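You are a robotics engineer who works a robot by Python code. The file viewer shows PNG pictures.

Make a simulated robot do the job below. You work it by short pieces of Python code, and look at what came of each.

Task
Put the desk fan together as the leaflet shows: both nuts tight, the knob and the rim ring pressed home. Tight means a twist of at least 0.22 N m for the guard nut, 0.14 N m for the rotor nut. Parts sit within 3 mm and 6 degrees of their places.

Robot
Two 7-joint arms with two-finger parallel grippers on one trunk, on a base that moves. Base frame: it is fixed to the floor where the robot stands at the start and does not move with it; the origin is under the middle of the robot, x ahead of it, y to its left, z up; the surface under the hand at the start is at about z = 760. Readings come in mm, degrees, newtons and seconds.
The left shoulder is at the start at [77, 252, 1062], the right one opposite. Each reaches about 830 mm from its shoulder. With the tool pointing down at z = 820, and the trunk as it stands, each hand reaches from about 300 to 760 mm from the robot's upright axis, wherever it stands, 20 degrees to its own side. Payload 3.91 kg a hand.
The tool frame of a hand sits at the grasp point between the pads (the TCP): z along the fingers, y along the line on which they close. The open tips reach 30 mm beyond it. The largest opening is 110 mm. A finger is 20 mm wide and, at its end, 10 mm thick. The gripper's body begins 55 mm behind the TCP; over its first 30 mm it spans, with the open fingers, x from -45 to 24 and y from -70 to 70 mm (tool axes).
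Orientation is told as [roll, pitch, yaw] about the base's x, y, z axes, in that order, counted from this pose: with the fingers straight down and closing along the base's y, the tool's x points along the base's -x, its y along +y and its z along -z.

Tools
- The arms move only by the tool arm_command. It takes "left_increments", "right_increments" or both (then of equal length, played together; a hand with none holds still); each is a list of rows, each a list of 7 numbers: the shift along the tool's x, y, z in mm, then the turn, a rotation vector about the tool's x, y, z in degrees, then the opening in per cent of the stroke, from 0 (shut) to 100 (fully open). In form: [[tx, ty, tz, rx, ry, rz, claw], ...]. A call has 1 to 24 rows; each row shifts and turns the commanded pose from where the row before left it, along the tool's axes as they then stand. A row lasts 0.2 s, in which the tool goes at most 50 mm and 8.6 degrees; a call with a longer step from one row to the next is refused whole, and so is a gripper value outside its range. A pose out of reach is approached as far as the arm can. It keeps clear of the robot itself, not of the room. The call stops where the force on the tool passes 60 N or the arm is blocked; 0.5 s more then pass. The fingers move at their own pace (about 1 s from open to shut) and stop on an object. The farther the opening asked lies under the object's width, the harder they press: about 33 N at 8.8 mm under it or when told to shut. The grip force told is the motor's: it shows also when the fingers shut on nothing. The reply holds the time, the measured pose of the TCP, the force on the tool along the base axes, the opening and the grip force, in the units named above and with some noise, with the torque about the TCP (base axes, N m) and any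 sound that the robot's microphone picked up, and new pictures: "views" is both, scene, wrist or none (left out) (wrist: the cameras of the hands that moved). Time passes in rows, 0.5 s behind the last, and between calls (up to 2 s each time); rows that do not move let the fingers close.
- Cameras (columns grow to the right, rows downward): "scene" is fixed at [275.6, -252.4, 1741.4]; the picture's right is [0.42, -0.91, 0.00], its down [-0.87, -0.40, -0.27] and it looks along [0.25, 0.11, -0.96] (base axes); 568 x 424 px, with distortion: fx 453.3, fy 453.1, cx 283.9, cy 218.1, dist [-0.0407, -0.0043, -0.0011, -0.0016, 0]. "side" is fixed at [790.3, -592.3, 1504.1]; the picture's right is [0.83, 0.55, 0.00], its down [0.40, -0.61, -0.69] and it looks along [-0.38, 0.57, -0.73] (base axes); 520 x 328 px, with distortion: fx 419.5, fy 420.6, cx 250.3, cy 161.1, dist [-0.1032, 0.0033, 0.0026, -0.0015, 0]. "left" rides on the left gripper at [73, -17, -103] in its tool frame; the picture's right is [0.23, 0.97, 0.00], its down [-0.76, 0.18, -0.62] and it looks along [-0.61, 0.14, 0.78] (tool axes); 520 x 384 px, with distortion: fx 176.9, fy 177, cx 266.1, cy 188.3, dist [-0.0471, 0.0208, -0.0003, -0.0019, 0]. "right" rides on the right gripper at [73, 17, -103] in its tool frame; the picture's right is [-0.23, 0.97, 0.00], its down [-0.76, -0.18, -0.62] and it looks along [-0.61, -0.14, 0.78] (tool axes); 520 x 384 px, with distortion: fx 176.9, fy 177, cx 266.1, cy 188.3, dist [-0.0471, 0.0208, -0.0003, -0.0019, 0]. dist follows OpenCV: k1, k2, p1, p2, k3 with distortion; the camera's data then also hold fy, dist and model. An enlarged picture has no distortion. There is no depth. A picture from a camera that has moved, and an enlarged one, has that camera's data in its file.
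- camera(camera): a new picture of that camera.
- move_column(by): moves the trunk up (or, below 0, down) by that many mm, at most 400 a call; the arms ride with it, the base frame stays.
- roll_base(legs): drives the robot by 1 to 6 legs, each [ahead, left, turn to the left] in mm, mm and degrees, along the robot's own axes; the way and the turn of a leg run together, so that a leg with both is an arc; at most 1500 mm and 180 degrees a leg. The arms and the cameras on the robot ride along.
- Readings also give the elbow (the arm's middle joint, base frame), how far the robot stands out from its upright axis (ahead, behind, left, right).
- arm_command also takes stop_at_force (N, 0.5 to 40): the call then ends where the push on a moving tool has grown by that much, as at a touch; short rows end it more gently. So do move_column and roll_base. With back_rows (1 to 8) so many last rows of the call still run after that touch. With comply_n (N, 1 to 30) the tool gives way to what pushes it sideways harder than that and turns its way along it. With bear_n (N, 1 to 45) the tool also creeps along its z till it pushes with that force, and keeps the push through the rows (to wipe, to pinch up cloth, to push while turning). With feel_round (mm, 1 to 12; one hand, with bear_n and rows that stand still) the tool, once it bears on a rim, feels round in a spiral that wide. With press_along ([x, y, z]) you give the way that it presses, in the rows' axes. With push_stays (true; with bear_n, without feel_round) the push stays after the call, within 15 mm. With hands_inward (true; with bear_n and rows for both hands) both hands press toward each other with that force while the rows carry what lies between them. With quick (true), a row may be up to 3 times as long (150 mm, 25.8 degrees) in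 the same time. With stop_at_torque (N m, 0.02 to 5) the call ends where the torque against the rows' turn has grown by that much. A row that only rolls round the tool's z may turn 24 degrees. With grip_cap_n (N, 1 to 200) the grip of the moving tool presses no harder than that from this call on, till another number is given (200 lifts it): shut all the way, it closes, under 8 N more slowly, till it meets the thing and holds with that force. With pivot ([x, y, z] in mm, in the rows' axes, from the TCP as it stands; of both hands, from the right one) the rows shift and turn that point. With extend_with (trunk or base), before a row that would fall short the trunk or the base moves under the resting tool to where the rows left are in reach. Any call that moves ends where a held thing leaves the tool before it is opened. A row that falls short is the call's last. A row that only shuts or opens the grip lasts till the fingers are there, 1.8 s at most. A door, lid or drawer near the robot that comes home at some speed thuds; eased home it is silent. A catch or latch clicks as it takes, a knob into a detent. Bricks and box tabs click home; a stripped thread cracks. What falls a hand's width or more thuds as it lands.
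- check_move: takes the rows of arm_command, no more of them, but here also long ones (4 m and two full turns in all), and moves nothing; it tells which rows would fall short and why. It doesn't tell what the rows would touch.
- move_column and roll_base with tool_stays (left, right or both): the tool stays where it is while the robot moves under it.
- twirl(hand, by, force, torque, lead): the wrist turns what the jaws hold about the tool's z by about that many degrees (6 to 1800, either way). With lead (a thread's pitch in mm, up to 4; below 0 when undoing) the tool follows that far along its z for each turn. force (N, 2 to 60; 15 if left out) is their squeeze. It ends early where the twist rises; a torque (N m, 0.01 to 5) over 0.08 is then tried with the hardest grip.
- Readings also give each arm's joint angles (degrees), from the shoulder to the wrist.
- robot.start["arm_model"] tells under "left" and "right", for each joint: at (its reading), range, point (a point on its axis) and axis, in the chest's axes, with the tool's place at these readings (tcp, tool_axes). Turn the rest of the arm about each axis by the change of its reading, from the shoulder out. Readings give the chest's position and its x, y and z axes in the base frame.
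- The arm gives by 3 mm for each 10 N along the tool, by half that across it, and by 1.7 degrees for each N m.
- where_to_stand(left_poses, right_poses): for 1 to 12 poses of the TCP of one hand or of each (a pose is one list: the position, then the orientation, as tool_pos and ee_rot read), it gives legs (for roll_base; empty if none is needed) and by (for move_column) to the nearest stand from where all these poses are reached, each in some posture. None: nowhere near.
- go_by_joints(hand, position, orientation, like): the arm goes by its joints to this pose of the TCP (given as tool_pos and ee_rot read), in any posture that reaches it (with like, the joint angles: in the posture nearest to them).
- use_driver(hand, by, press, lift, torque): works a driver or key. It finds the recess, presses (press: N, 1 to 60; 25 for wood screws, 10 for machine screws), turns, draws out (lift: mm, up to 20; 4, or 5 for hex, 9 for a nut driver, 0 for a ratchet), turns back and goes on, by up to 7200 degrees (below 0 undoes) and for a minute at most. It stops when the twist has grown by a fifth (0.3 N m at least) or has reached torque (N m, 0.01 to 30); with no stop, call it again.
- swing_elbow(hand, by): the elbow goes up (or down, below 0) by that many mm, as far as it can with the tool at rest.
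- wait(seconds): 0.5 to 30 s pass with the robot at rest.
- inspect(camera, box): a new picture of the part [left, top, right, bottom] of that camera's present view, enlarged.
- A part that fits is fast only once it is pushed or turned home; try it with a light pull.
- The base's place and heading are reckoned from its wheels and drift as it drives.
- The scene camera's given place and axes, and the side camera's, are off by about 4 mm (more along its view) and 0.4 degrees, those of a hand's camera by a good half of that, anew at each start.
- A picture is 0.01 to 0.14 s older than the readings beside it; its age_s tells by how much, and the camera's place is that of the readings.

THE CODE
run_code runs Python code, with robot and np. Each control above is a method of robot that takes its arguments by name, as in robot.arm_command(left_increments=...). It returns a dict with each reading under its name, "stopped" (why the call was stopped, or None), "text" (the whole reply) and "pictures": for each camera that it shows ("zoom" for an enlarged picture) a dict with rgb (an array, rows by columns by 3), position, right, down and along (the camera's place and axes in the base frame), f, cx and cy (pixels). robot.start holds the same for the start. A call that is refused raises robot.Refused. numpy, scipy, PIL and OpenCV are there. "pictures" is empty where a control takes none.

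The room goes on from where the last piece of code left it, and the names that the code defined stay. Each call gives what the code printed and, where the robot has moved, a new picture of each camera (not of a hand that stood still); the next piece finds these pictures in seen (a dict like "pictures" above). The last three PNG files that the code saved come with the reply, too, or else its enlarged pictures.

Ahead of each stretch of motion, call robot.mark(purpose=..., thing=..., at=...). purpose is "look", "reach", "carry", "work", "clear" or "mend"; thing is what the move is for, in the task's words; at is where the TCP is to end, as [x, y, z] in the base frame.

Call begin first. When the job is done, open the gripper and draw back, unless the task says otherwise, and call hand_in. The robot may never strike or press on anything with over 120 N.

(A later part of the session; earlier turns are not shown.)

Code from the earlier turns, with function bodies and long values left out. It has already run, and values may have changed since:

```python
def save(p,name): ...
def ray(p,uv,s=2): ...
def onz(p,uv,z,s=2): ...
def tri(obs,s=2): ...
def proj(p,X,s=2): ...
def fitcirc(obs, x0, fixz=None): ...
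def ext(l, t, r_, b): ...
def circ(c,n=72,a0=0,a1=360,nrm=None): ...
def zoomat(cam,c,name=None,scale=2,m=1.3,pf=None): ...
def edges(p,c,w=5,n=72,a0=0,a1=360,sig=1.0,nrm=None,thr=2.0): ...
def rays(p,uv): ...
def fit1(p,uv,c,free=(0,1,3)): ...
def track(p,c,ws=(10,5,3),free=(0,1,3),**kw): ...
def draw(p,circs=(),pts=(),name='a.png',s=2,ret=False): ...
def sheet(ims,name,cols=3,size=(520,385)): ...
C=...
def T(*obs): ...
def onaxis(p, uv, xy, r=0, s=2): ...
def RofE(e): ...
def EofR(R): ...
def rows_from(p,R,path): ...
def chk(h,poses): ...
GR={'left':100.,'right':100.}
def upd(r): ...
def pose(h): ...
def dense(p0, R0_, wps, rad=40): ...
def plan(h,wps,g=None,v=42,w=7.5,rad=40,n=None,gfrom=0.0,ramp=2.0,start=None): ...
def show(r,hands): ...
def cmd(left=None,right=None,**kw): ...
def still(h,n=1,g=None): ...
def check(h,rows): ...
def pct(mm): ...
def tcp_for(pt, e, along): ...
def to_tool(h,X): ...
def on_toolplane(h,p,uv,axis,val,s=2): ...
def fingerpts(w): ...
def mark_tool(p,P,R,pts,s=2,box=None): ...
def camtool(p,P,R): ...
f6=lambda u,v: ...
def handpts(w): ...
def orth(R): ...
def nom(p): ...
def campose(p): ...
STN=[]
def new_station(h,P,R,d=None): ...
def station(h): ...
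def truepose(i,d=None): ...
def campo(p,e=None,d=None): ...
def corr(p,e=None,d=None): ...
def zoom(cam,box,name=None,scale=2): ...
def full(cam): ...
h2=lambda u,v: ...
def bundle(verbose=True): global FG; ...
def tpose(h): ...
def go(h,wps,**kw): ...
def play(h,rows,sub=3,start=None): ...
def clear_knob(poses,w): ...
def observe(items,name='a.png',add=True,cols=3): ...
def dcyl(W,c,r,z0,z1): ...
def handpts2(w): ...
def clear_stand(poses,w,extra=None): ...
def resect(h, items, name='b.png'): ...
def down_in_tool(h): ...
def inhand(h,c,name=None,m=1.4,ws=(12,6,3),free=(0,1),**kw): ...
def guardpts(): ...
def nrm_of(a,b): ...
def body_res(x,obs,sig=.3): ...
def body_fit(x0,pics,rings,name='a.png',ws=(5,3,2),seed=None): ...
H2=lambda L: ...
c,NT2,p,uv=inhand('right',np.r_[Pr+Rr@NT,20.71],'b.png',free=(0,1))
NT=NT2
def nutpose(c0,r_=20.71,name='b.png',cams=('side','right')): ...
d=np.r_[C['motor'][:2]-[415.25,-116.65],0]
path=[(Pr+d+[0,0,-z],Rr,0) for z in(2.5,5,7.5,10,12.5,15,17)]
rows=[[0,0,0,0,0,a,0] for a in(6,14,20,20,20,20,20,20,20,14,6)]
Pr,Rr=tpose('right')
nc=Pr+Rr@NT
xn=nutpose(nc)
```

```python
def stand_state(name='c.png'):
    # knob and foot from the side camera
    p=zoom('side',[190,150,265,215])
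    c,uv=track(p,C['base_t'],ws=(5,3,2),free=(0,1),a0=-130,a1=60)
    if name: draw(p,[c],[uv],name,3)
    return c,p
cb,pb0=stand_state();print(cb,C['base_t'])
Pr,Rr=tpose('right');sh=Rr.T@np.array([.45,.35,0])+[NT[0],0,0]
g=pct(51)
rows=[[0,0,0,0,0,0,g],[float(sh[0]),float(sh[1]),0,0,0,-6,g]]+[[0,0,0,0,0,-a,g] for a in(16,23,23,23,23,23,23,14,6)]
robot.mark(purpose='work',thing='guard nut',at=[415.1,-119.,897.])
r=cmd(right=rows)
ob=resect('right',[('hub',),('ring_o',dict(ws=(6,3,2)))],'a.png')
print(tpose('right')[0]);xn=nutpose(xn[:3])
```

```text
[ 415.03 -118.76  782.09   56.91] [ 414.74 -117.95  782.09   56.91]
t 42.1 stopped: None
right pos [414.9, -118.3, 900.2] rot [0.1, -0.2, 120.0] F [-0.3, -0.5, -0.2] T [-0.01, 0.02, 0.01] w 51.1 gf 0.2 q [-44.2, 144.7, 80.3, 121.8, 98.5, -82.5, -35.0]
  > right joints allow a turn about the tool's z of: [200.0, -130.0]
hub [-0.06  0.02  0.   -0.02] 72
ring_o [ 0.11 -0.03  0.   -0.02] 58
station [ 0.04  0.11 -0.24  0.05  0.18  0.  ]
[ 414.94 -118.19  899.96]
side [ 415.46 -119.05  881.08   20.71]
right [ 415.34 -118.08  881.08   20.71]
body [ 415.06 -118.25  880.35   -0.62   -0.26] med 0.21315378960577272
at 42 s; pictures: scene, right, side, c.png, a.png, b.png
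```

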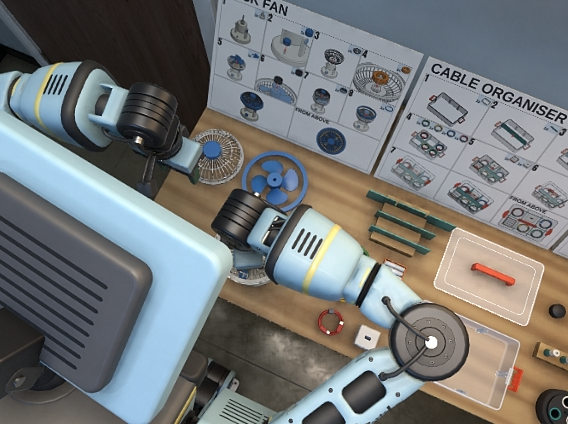

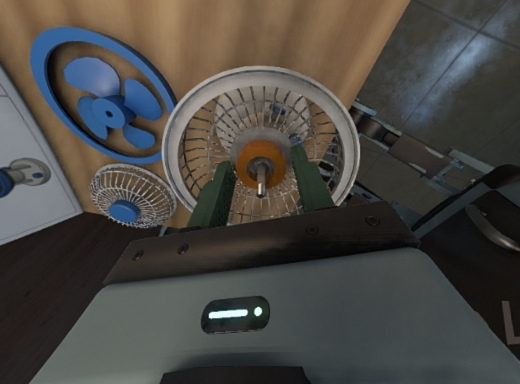

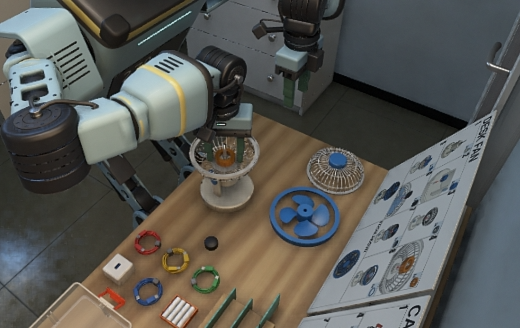

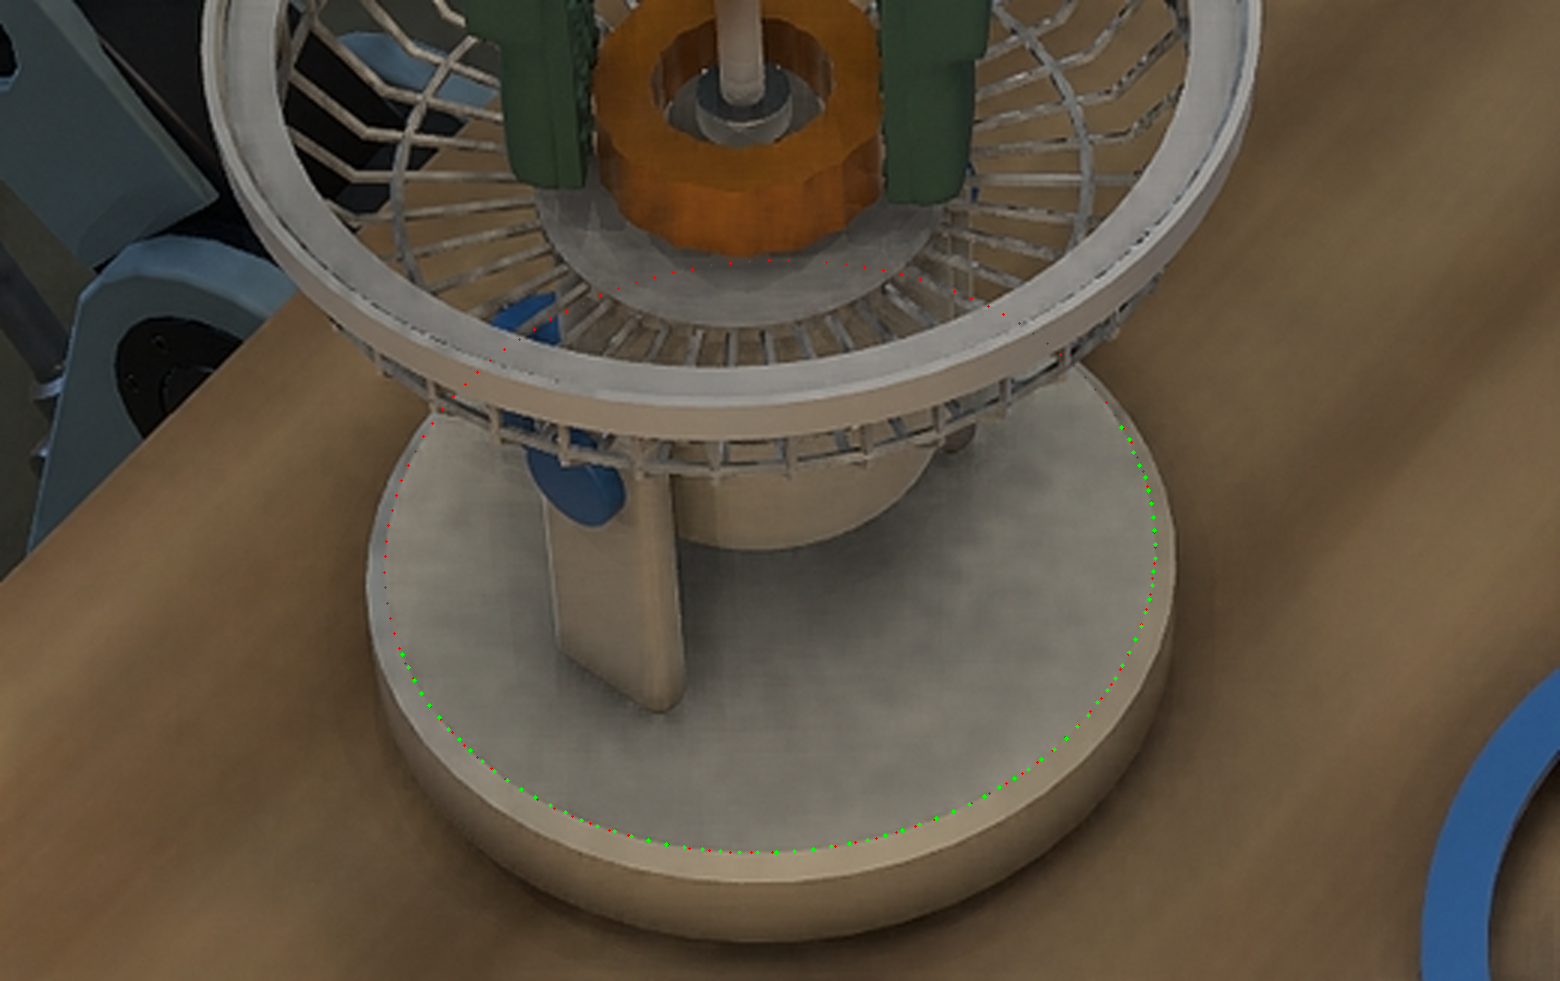

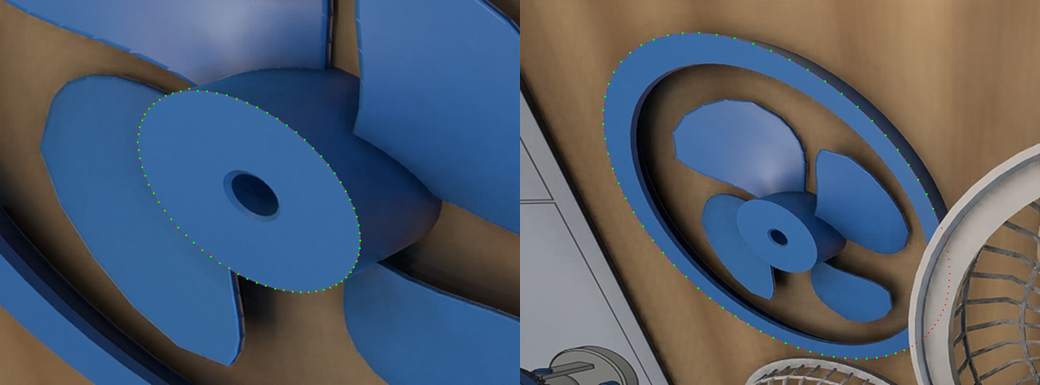

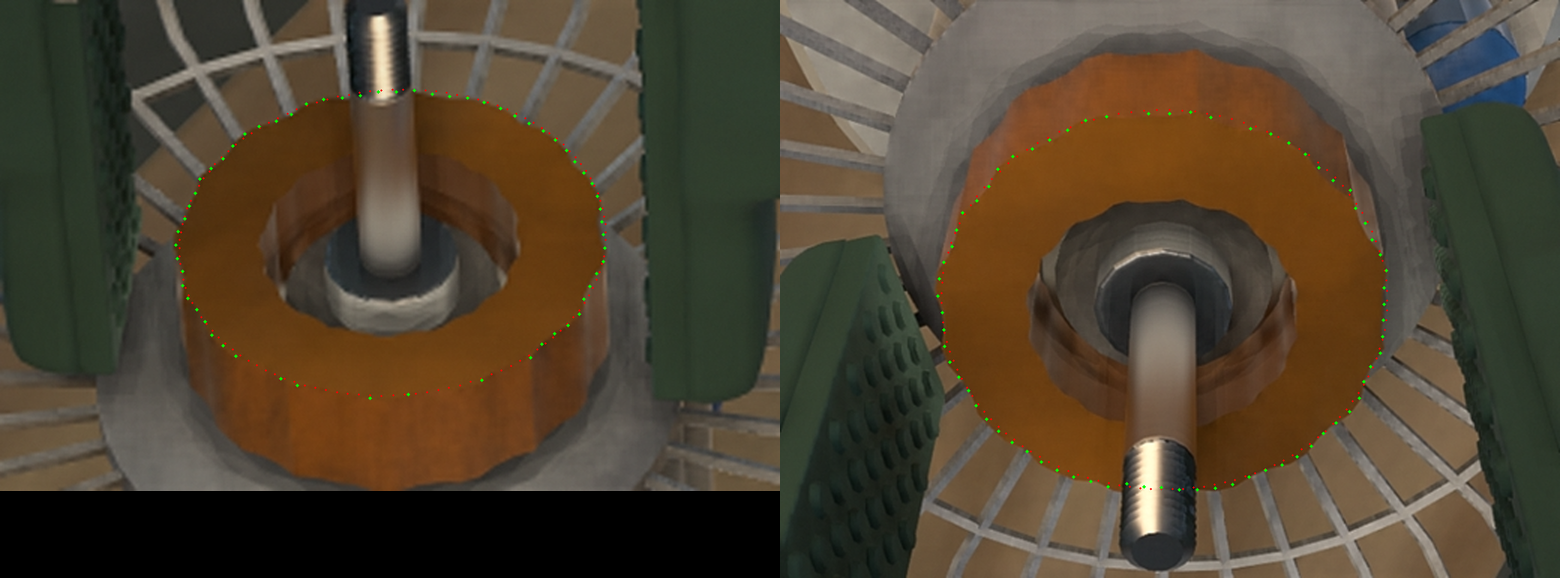

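```python
def gap(z0,h0=12.3,r_=20.71,name='a.png',ax0=None):
    ax0=np.array(ax0 if ax0 is not None else AX)
    p=zoomat('side',np.r_[ax0,z0-3,r_],m=1.7)
    cc,uv0=track(p,np.r_[ax0,C['collar'][2],6.1],ws=(8,4,3),free=(0,1),a0=-150,a1=40)
    ct,uv1=track(p,np.r_[cc[:2],z0,r_],ws=(10,5,4),free=(2,),thr=1)
    cb,uv2=track(p,np.r_[cc[:2],ct[2]-h0,r_],ws=(8,5,4),free=(2,),a0=-110,a1=10,thr=1)
    draw(p,[cc,ct,cb],[uv0,uv1,uv2],name)
    print('axis',cc[:2],'top',round(ct[2],2),'bottom',round(cb[2],2));return cc[:2],ct[2],cb[2]
AX=np.array([415.1,-118.6]);gap(880.7)
```

```text
axis [ 415.39 -118.91] top 881.02 bottom 868.36
at 42 s; pictures: a.png
```

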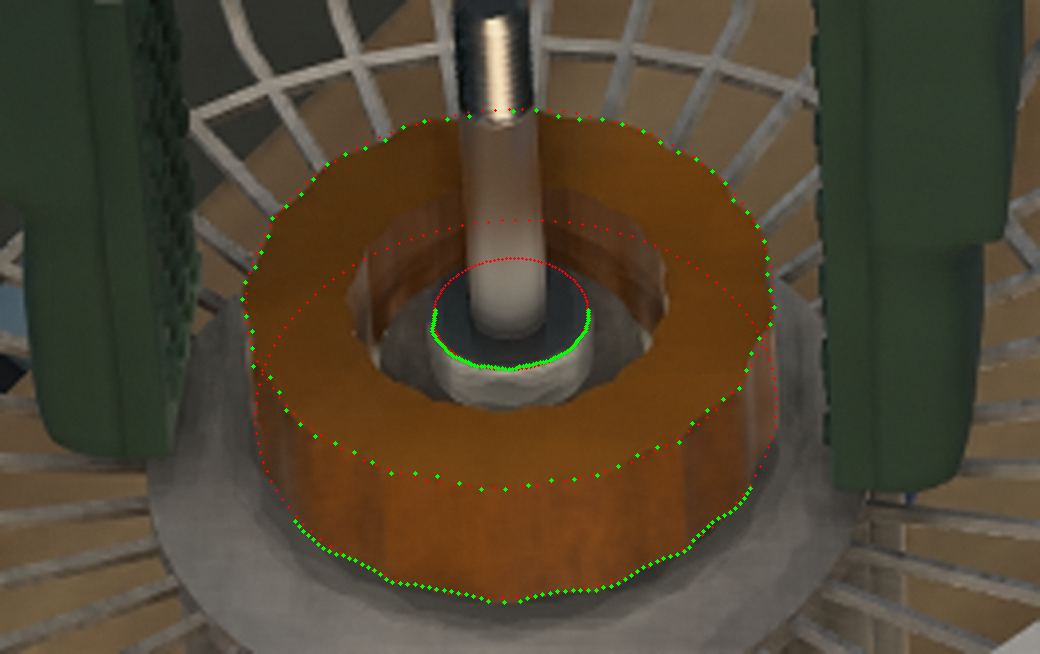

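```python
robot.mark(purpose='work',thing='guard nut',at=[415.1,-118.6,896.])
r=upd(robot.twirl(hand='right',by=720,force=15,lead=2));show(r,['right'])
GR['right']=pct(r['right_gripper_width'])
cb,pb1=stand_state();print(cb)
gap(877.0)
```

```text
t 104.0 stopped: None
right pos [415.3, -119.3, 899.6] rot [-0.2, 0.9, -90.4] F [-0.4, -0.3, 0.3] T [0.02, 0.06, 0.02] w 61.8 gf 0.2 q [-34.3, 146.5, 68.7, 121.5, 103.4, -72.8, 172.8]
  > fingers rolled: 401.0
  > strokes: 10
[ 416.   -118.96  782.09   56.91]
axis [ 416.18 -119.24] top 878.54 bottom 865.96
at 104 s; pictures: scene, right, side, c.png, a.png
```

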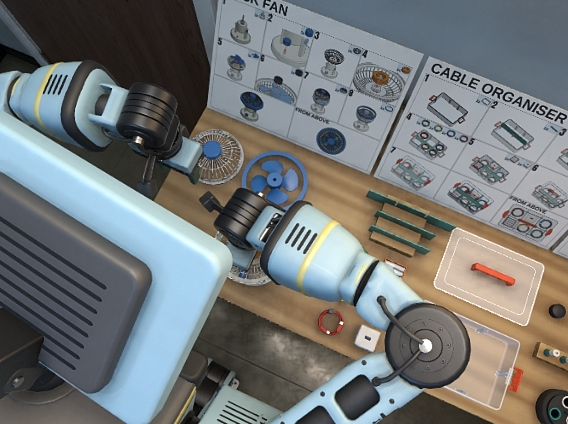

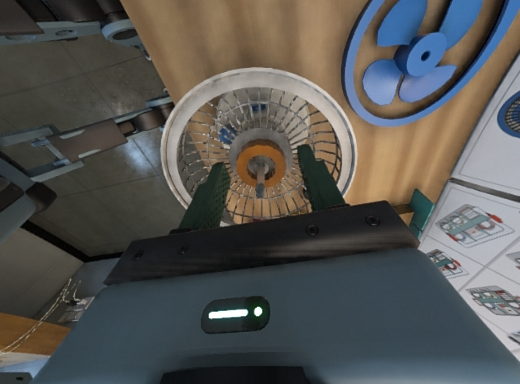

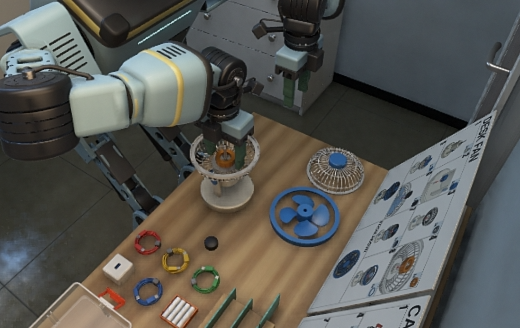

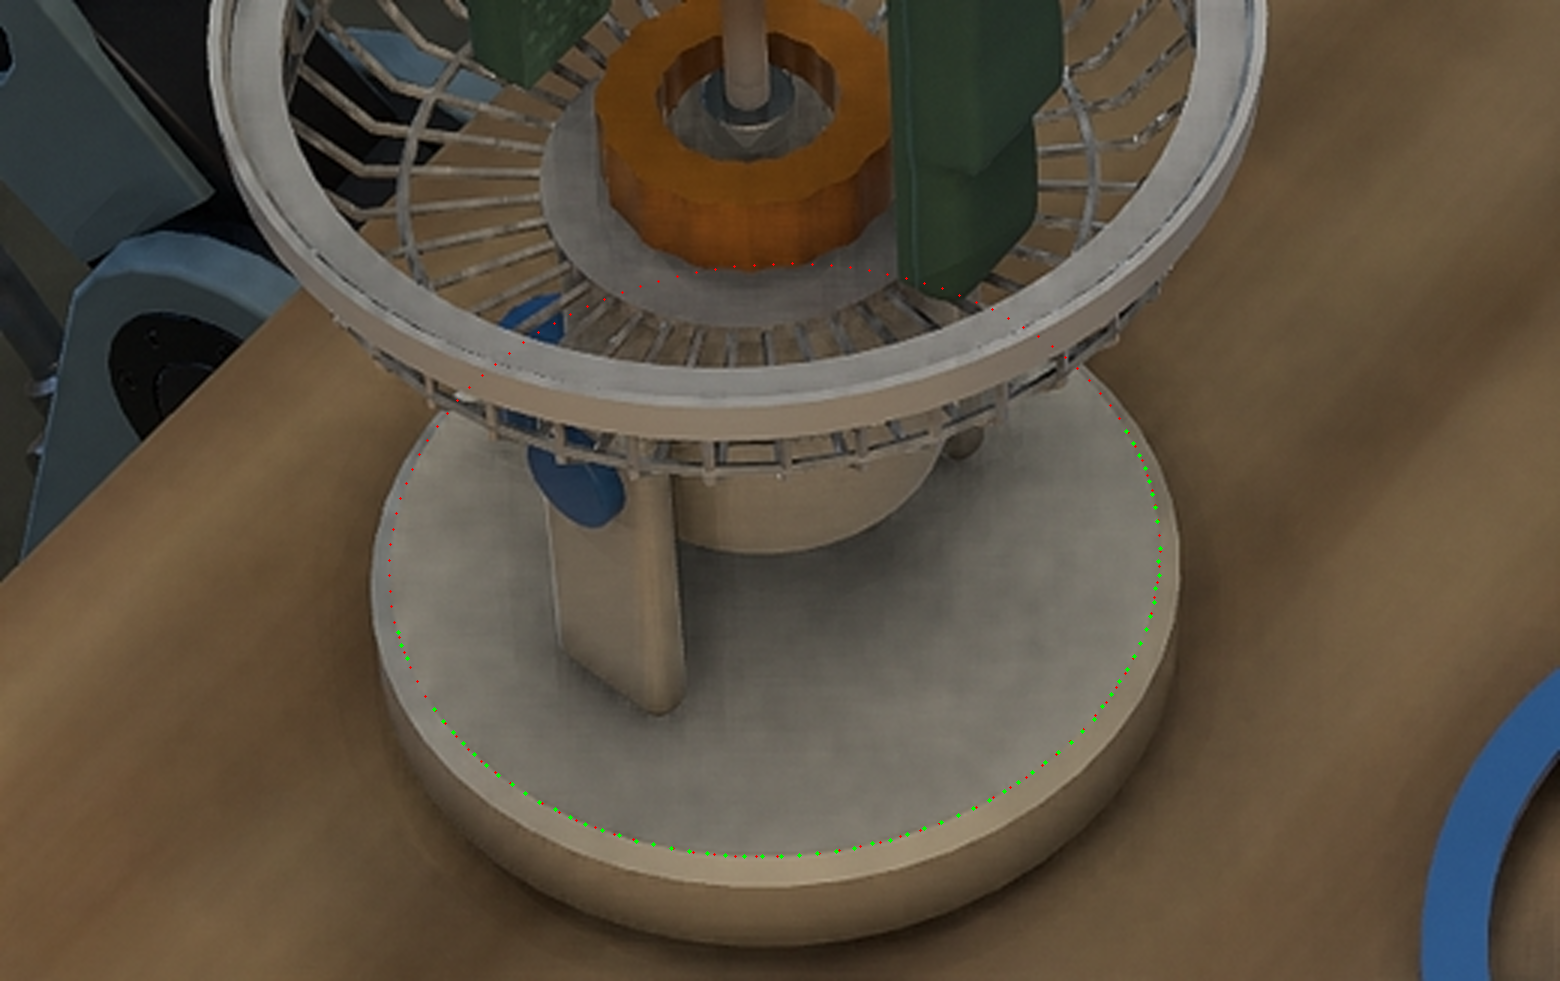

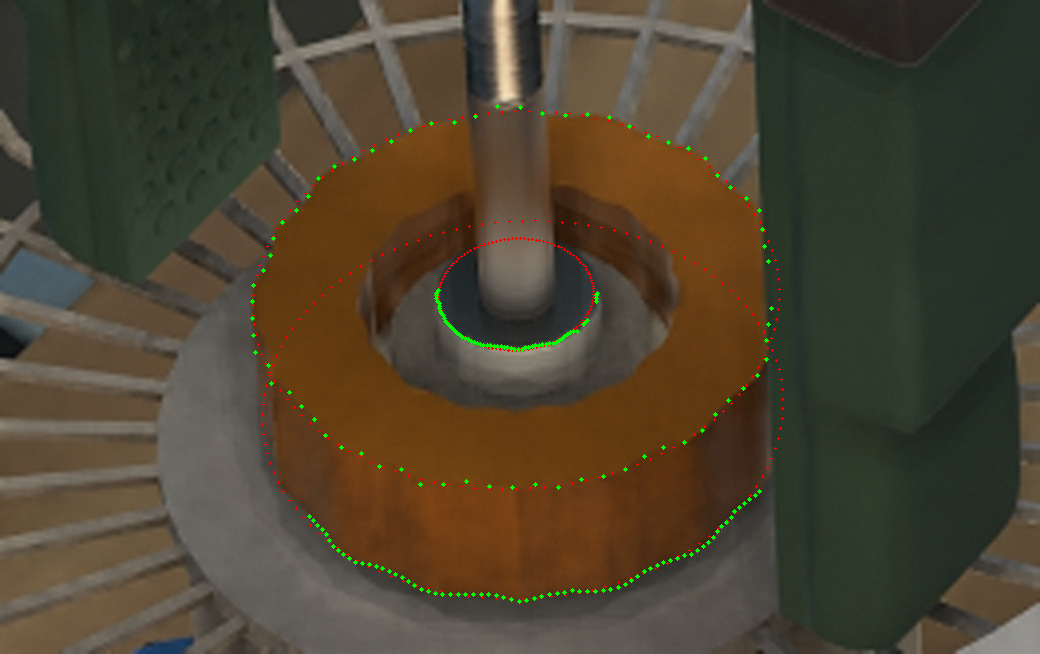

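```python
def rolls(total,g,top=23.5):
    n=max(1,int(np.ceil(abs(total)/top)))
    while True:
        k=np.arange(n)+.5;pr=np.minimum(1,np.minimum(k,n-k)/1.5)
        if pr.sum()*top>=abs(total): break
        n+=1
    return [[0,0,0,0,0,float(total*x/pr.sum()),g] for x in pr]
def yaw_of(R): return EofR(R)[2]
def windback(h,ang,g,target=None,opened=False,close=True):
    P,R=tpose(h);rows=[] if opened else [[0,0,0,0,0,0,g]]
    if target is not None:
        Q=RofE([0,0,yaw_of(R)+5]);rows+=rows_from(P,R,[(np.array(target,float),Q,g)]);ang-=5
    rows+=rolls(-ang,g)
    if close: rows+=[[0,0,0,0,0,0,0]]
    return rows
AX=np.array([416.05,-119.05])
STN[station('right')]['d']=np.array([.1,0,0,0,0,0.])
robot.mark(purpose='work',thing='guard nut',at=[416.,-119.,896.])
r=cmd(right=windback('right',255,pct(52),np.r_[AX,898.4],opened=True))
r=cmd(right=rolls(230,0),bear_n=3,stop_at_torque=0.15)
a_,zt,zb=gap(877.3)
```

```text
t 107.8 stopped: None
right pos [416.3, -119.5, 898.3] rot [0.0, 0.0, 164.4] F [0.6, 0.1, 0.8] T [0.0, -0.01, -0.03] w 40.4 gf 33.1 q [-47.4, 144.4, 82.8, 121.4, 96.6, -84.7, -79.4]
  > right joints allow a turn about the tool's z of: [250.0, -90.0]
t 111.2 stopped: None
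right pos [417.8, -117.6, 896.6] rot [0.1, 0.0, -66.0] F [1.0, 3.4, 1.3] T [-0.05, 0.02, 0.03] w 40.4 gf 32.4 q [-33.0, 148.0, 66.5, 121.3, 103.5, -71.3, 148.7]
  > right joints allow a turn about the tool's z of: [20.0, -320.0]
axis [ 418.17 -119.09] top 877.61 bottom 864.88
at 111 s; pictures: scene, right, side, a.png
```

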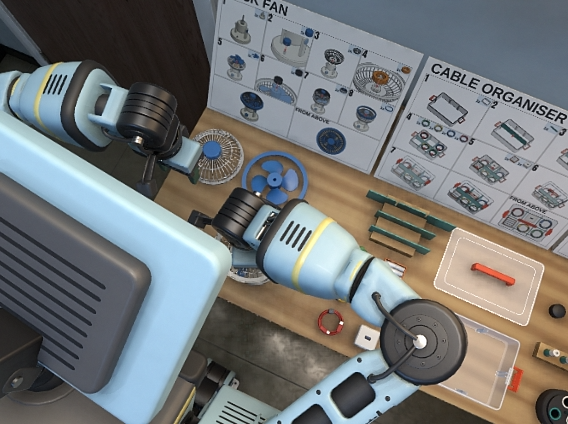

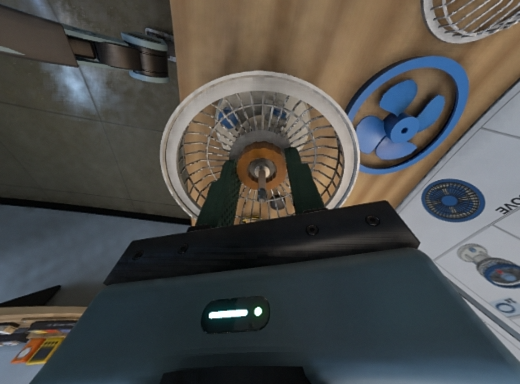

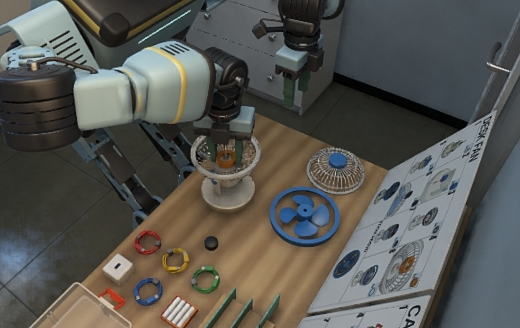

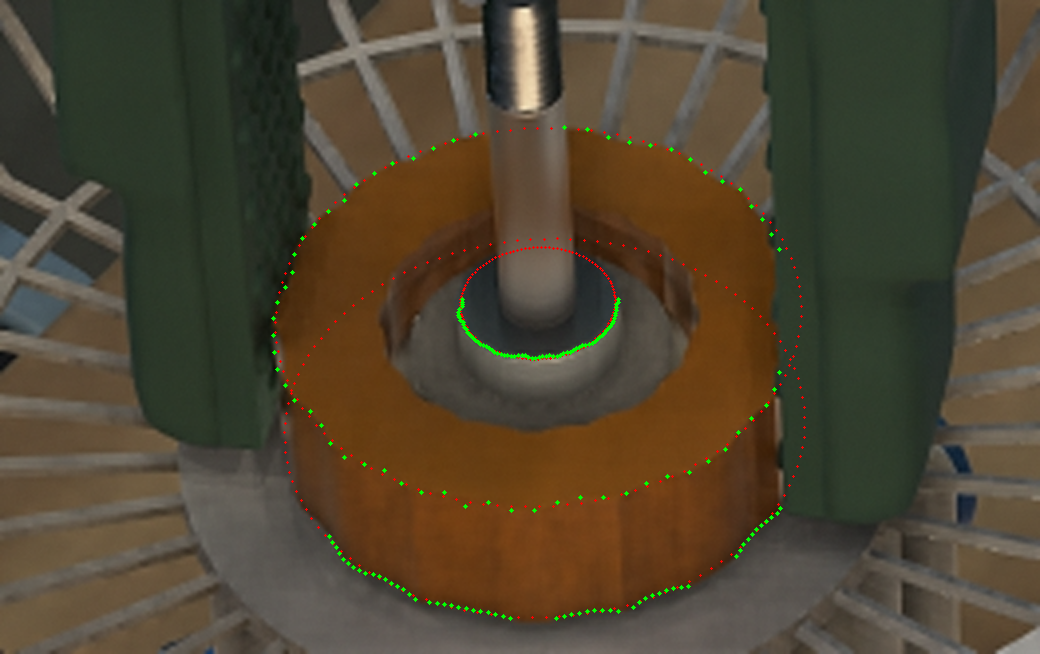

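```python
AX=a_.copy()
r=cmd(right=windback('right',230,pct(52),np.r_[AX+[-.4,.2],897.3]))
r=cmd(right=rolls(230,0),bear_n=4,stop_at_torque=0.15)
cb,pb1=stand_state();print(cb);AX=cb[:2]
a_,zt,zb=gap(876.3)
```

```text
t 115.3 stopped: None
right pos [417.5, -119.9, 896.9] rot [0.4, 0.1, 164.6] F [1.8, 0.9, 0.6] T [0.01, -0.01, 0.01] w 40.8 gf 33.0 q [-45.0, 144.8, 81.4, 121.2, 98.1, -83.9, -79.7]
  > right joints allow a turn about the tool's z of: [250.0, -90.0]
t 118.6 stopped: None
right pos [417.4, -120.2, 893.7] rot [0.3, 0.0, -65.7] F [1.9, -0.4, 4.4] T [0.1, -0.2, 0.03] w 40.8 gf 33.0 q [-31.5, 147.7, 66.0, 121.6, 104.3, -71.0, 148.0]
  > right joints allow a turn about the tool's z of: [20.0, -320.0]
[ 417.61 -119.55  782.09   56.91]
axis [ 417.93 -119.54] top 875.99 bottom 862.99
at 119 s; pictures: scene, side, c.png, a.png
```

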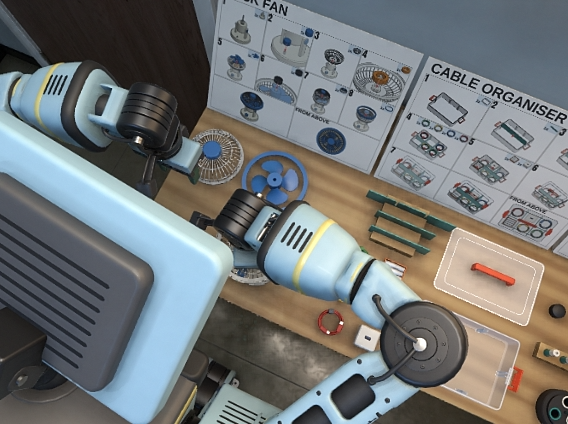

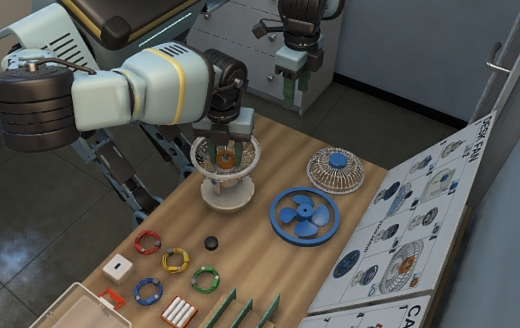

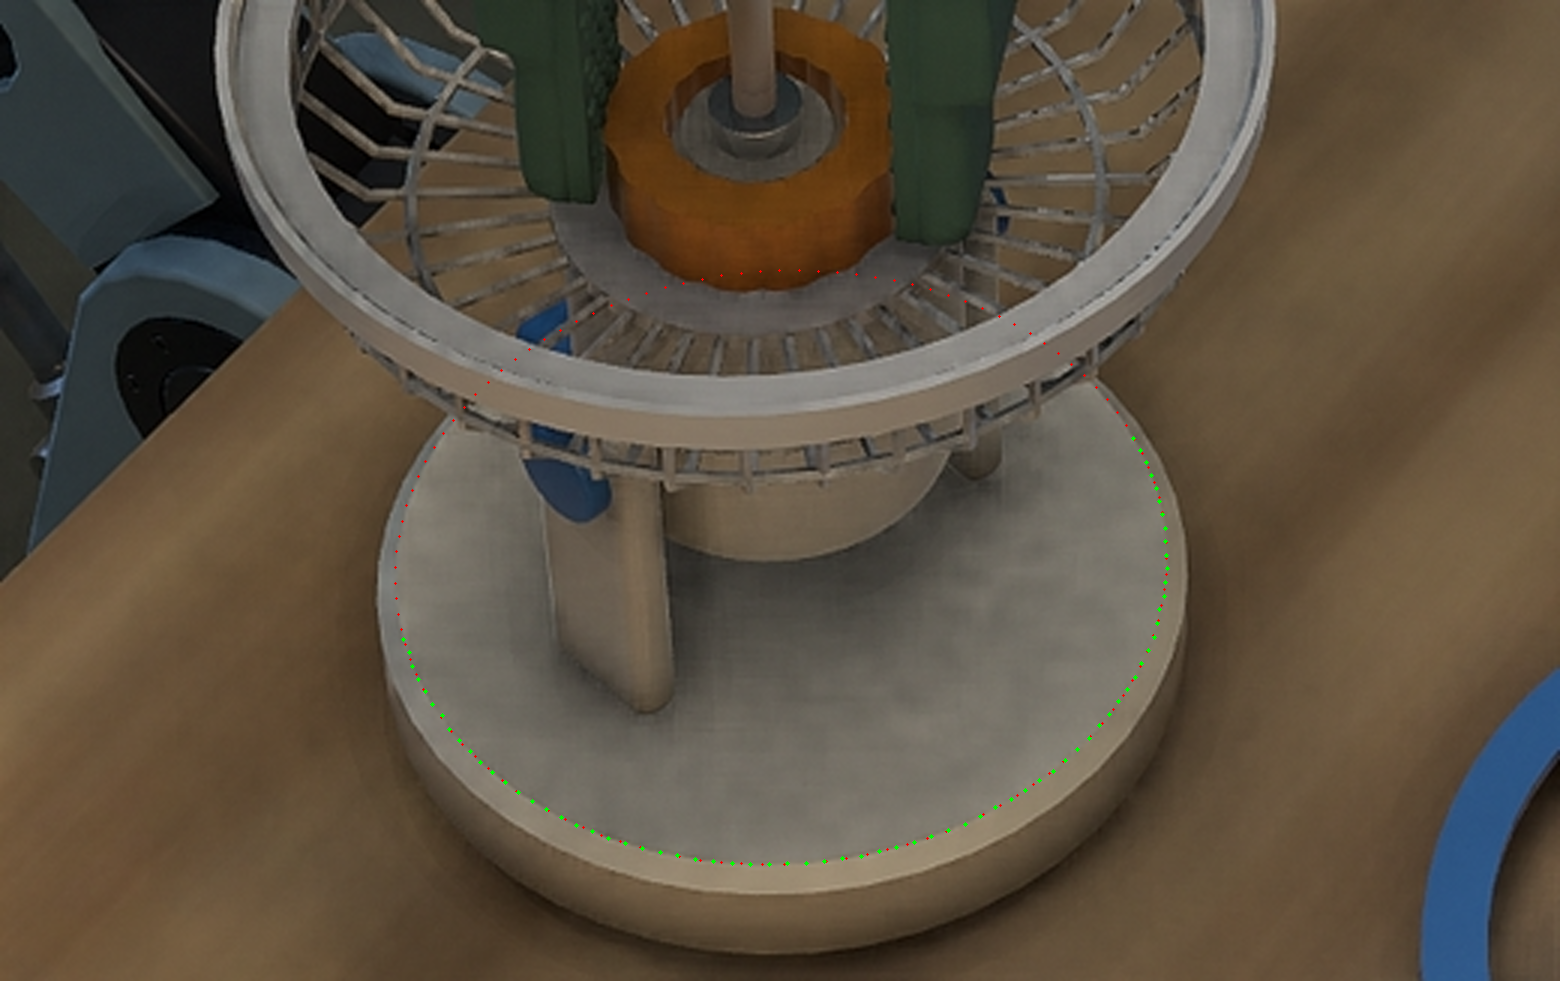

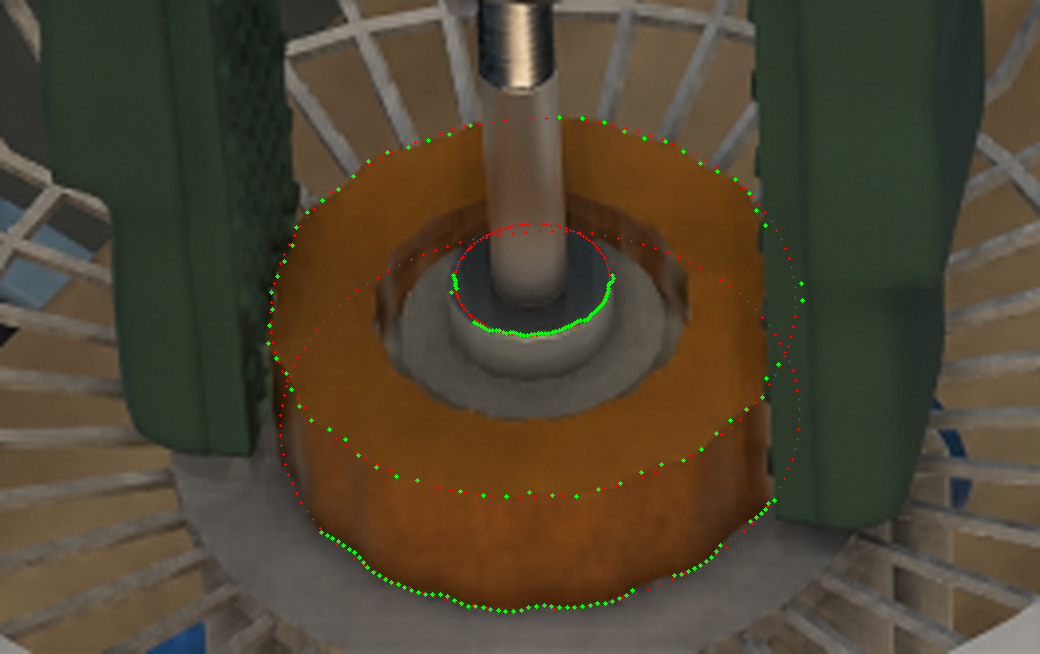

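```python
AX=np.array([417.8,-119.55])
def post_angle(name='c.png'):
    p=zoom('side',[190,150,265,215],name,3);return p
r=cmd(right=windback('right',190,pct(52),np.r_[AX,897.8]))
y0=yaw_of(pose('right')[1])
r=cmd(right=still('right',2,0)+[[0,0,0,0,0,6,0]]*22,bear_n=16,stop_at_torque=0.12)
print('turned',y0-yaw_of(pose('right')[1]))
cb,pb1=stand_state();print(cb)
a_,zt,zb=gap(875.8)
```

```text
t 122.6 stopped: None
right pos [416.7, -118.5, 897.2] rot [0.7, 0.1, 124.7] F [-2.4, -1.2, -0.5] T [0.04, 0.0, -0.04] w 40.9 gf 33.1 q [-43.3, 145.1, 80.9, 120.9, 99.6, -83.7, -40.1]
  > right joints allow a turn about the tool's z of: [210.0, -130.0]
t 125.0 stopped: stopped in row 10 (right hand): the torque grew by the amount asked; the commanded pose is now the measured one
right pos [419.9, -116.2, 897.5] rot [0.4, 0.2, 87.9] F [0.0, -0.5, 0.0] T [-0.1, -0.16, 0.01] w 40.9 gf 32.9 q [-39.3, 145.7, 76.3, 120.8, 101.5, -80.0, -4.3]
  > right joints allow a turn about the tool's z of: [170.0, -170.0]
  > stopped in row 10 (right hand): the torque grew by the amount asked; the commanded pose is now the measured one
turned 36.800000000000026
[ 418.32 -119.53  782.09   56.91]
axis [ 418.69 -119.51] top 875.78 bottom 862.91
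at 125 s; pictures: scene, right, side, c.png, a.png
```

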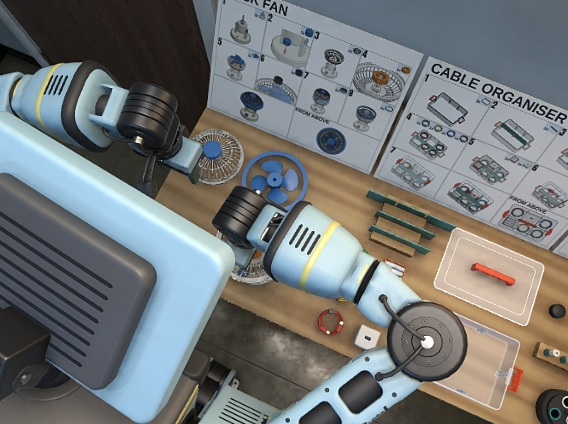

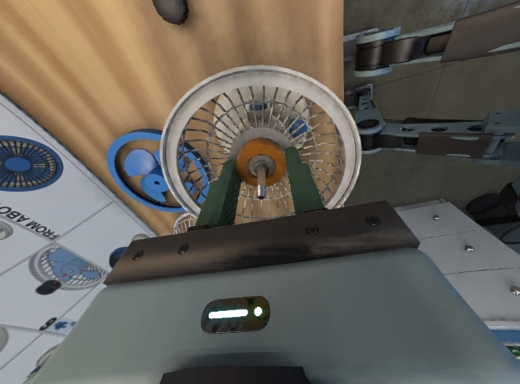

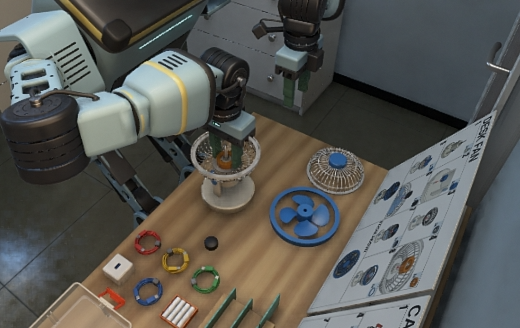

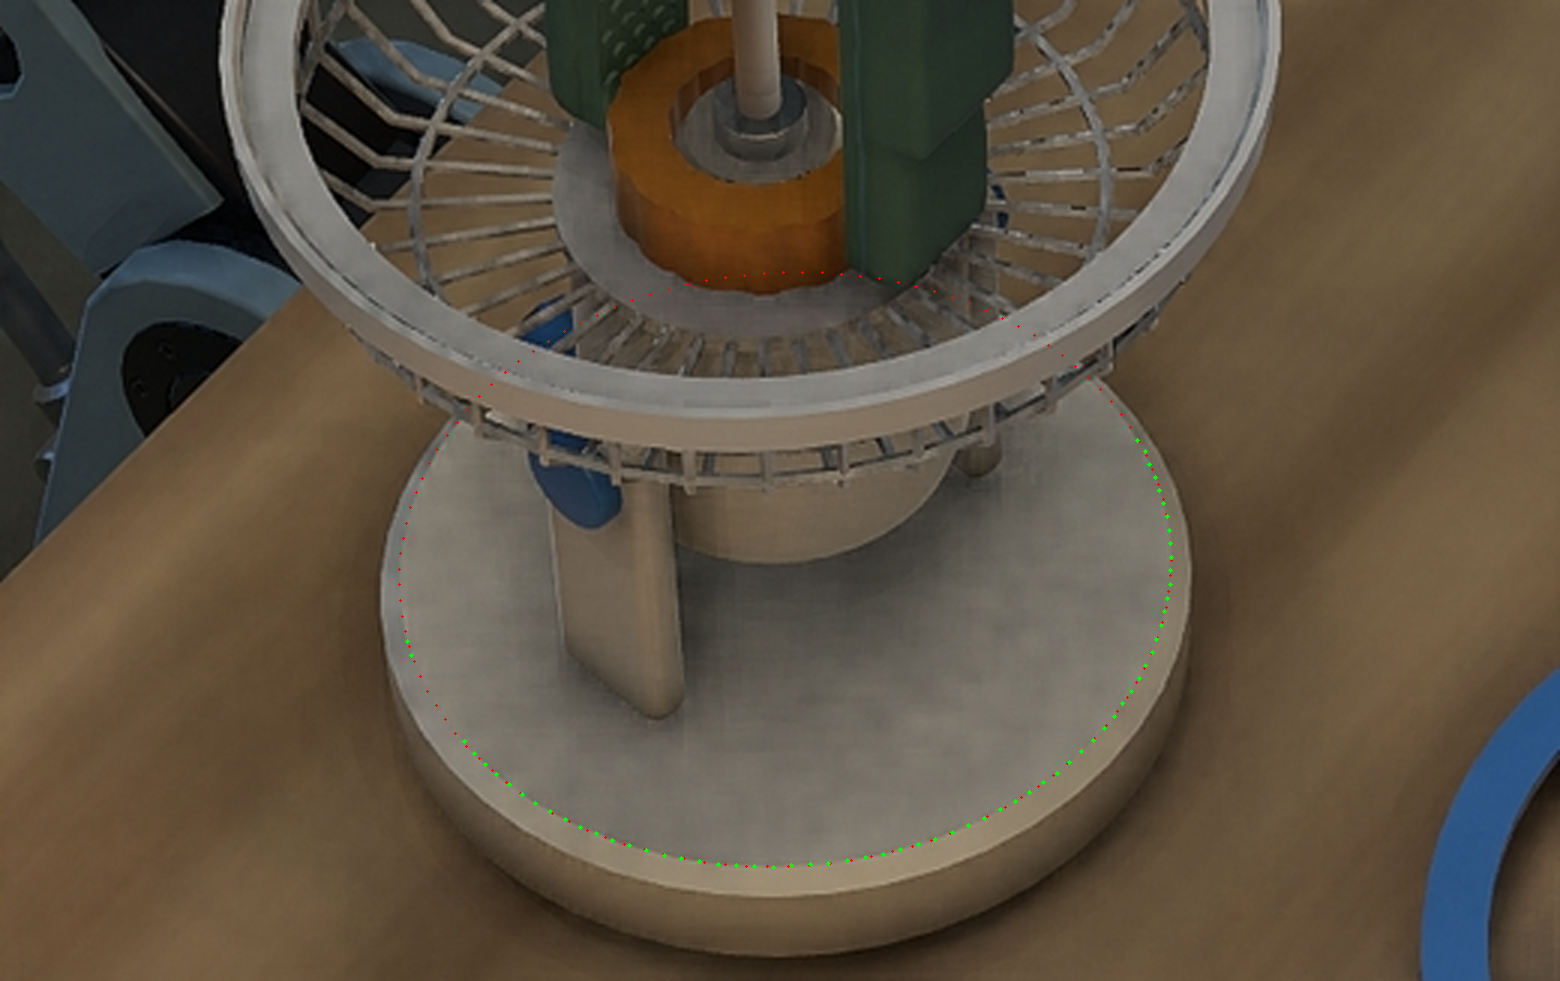

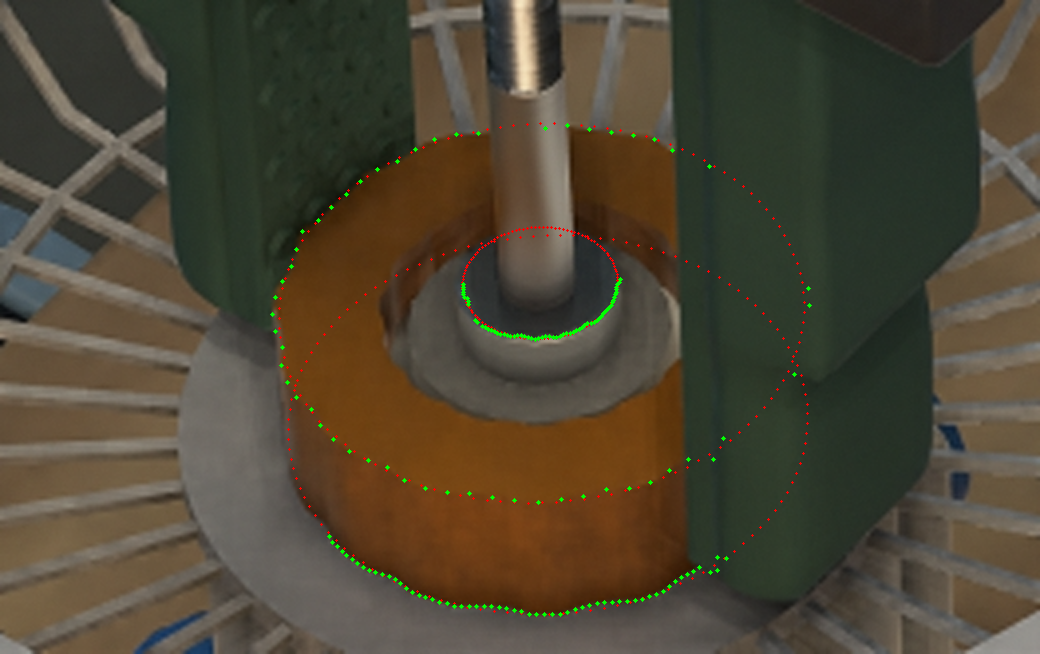

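```python
AX=a_.copy();Pr,Rr=tpose('right')
c,NT,p,uv=inhand('right',np.r_[AX+[.5,1],875.8,20.71],'b.png',free=(0,1,2),ws=(20,10,5,3));print(c,NT)
pv=[float(np.clip(NT[0],-3,3)),0.,26.]
y0=yaw_of(pose('right')[1])
r=cmd(right=still('right',3,0)+[[0,0,0,0,0,2.5,0]]*21,bear_n=22,stop_at_torque=0.30,pivot=pv)
print('turned',y0-yaw_of(pose('right')[1]))
cb,pb2=stand_state();print(cb)
a_,zt,zb=gap(875.7)
```

```text
[ 420.07 -117.45  876.27   20.71] [ 1.18 -0.26 21.24]
t 128.9 stopped: stopped in row 9 (right hand): the torque grew by the amount asked; the commanded pose is now the measured one
right pos [420.2, -117.9, 896.0] rot [0.2, 0.3, 74.9] F [-0.3, -3.7, 2.9] T [0.04, -0.01, -0.02] w 40.4 gf 33.4 q [-37.8, 146.1, 74.4, 120.7, 102.0, -78.4, 8.4]
  > right joints allow a turn about the tool's z of: [160.0, -180.0]
  > stopped in row 9 (right hand): the torque grew by the amount asked; the commanded pose is now the measured one
turned 12.999999999999986
[ 418.74 -119.48  782.09   56.91]
axis [ 419.24 -119.53] top 875.71 bottom 862.8
at 129 s; pictures: scene, right, side, b.png, c.png, a.png
```

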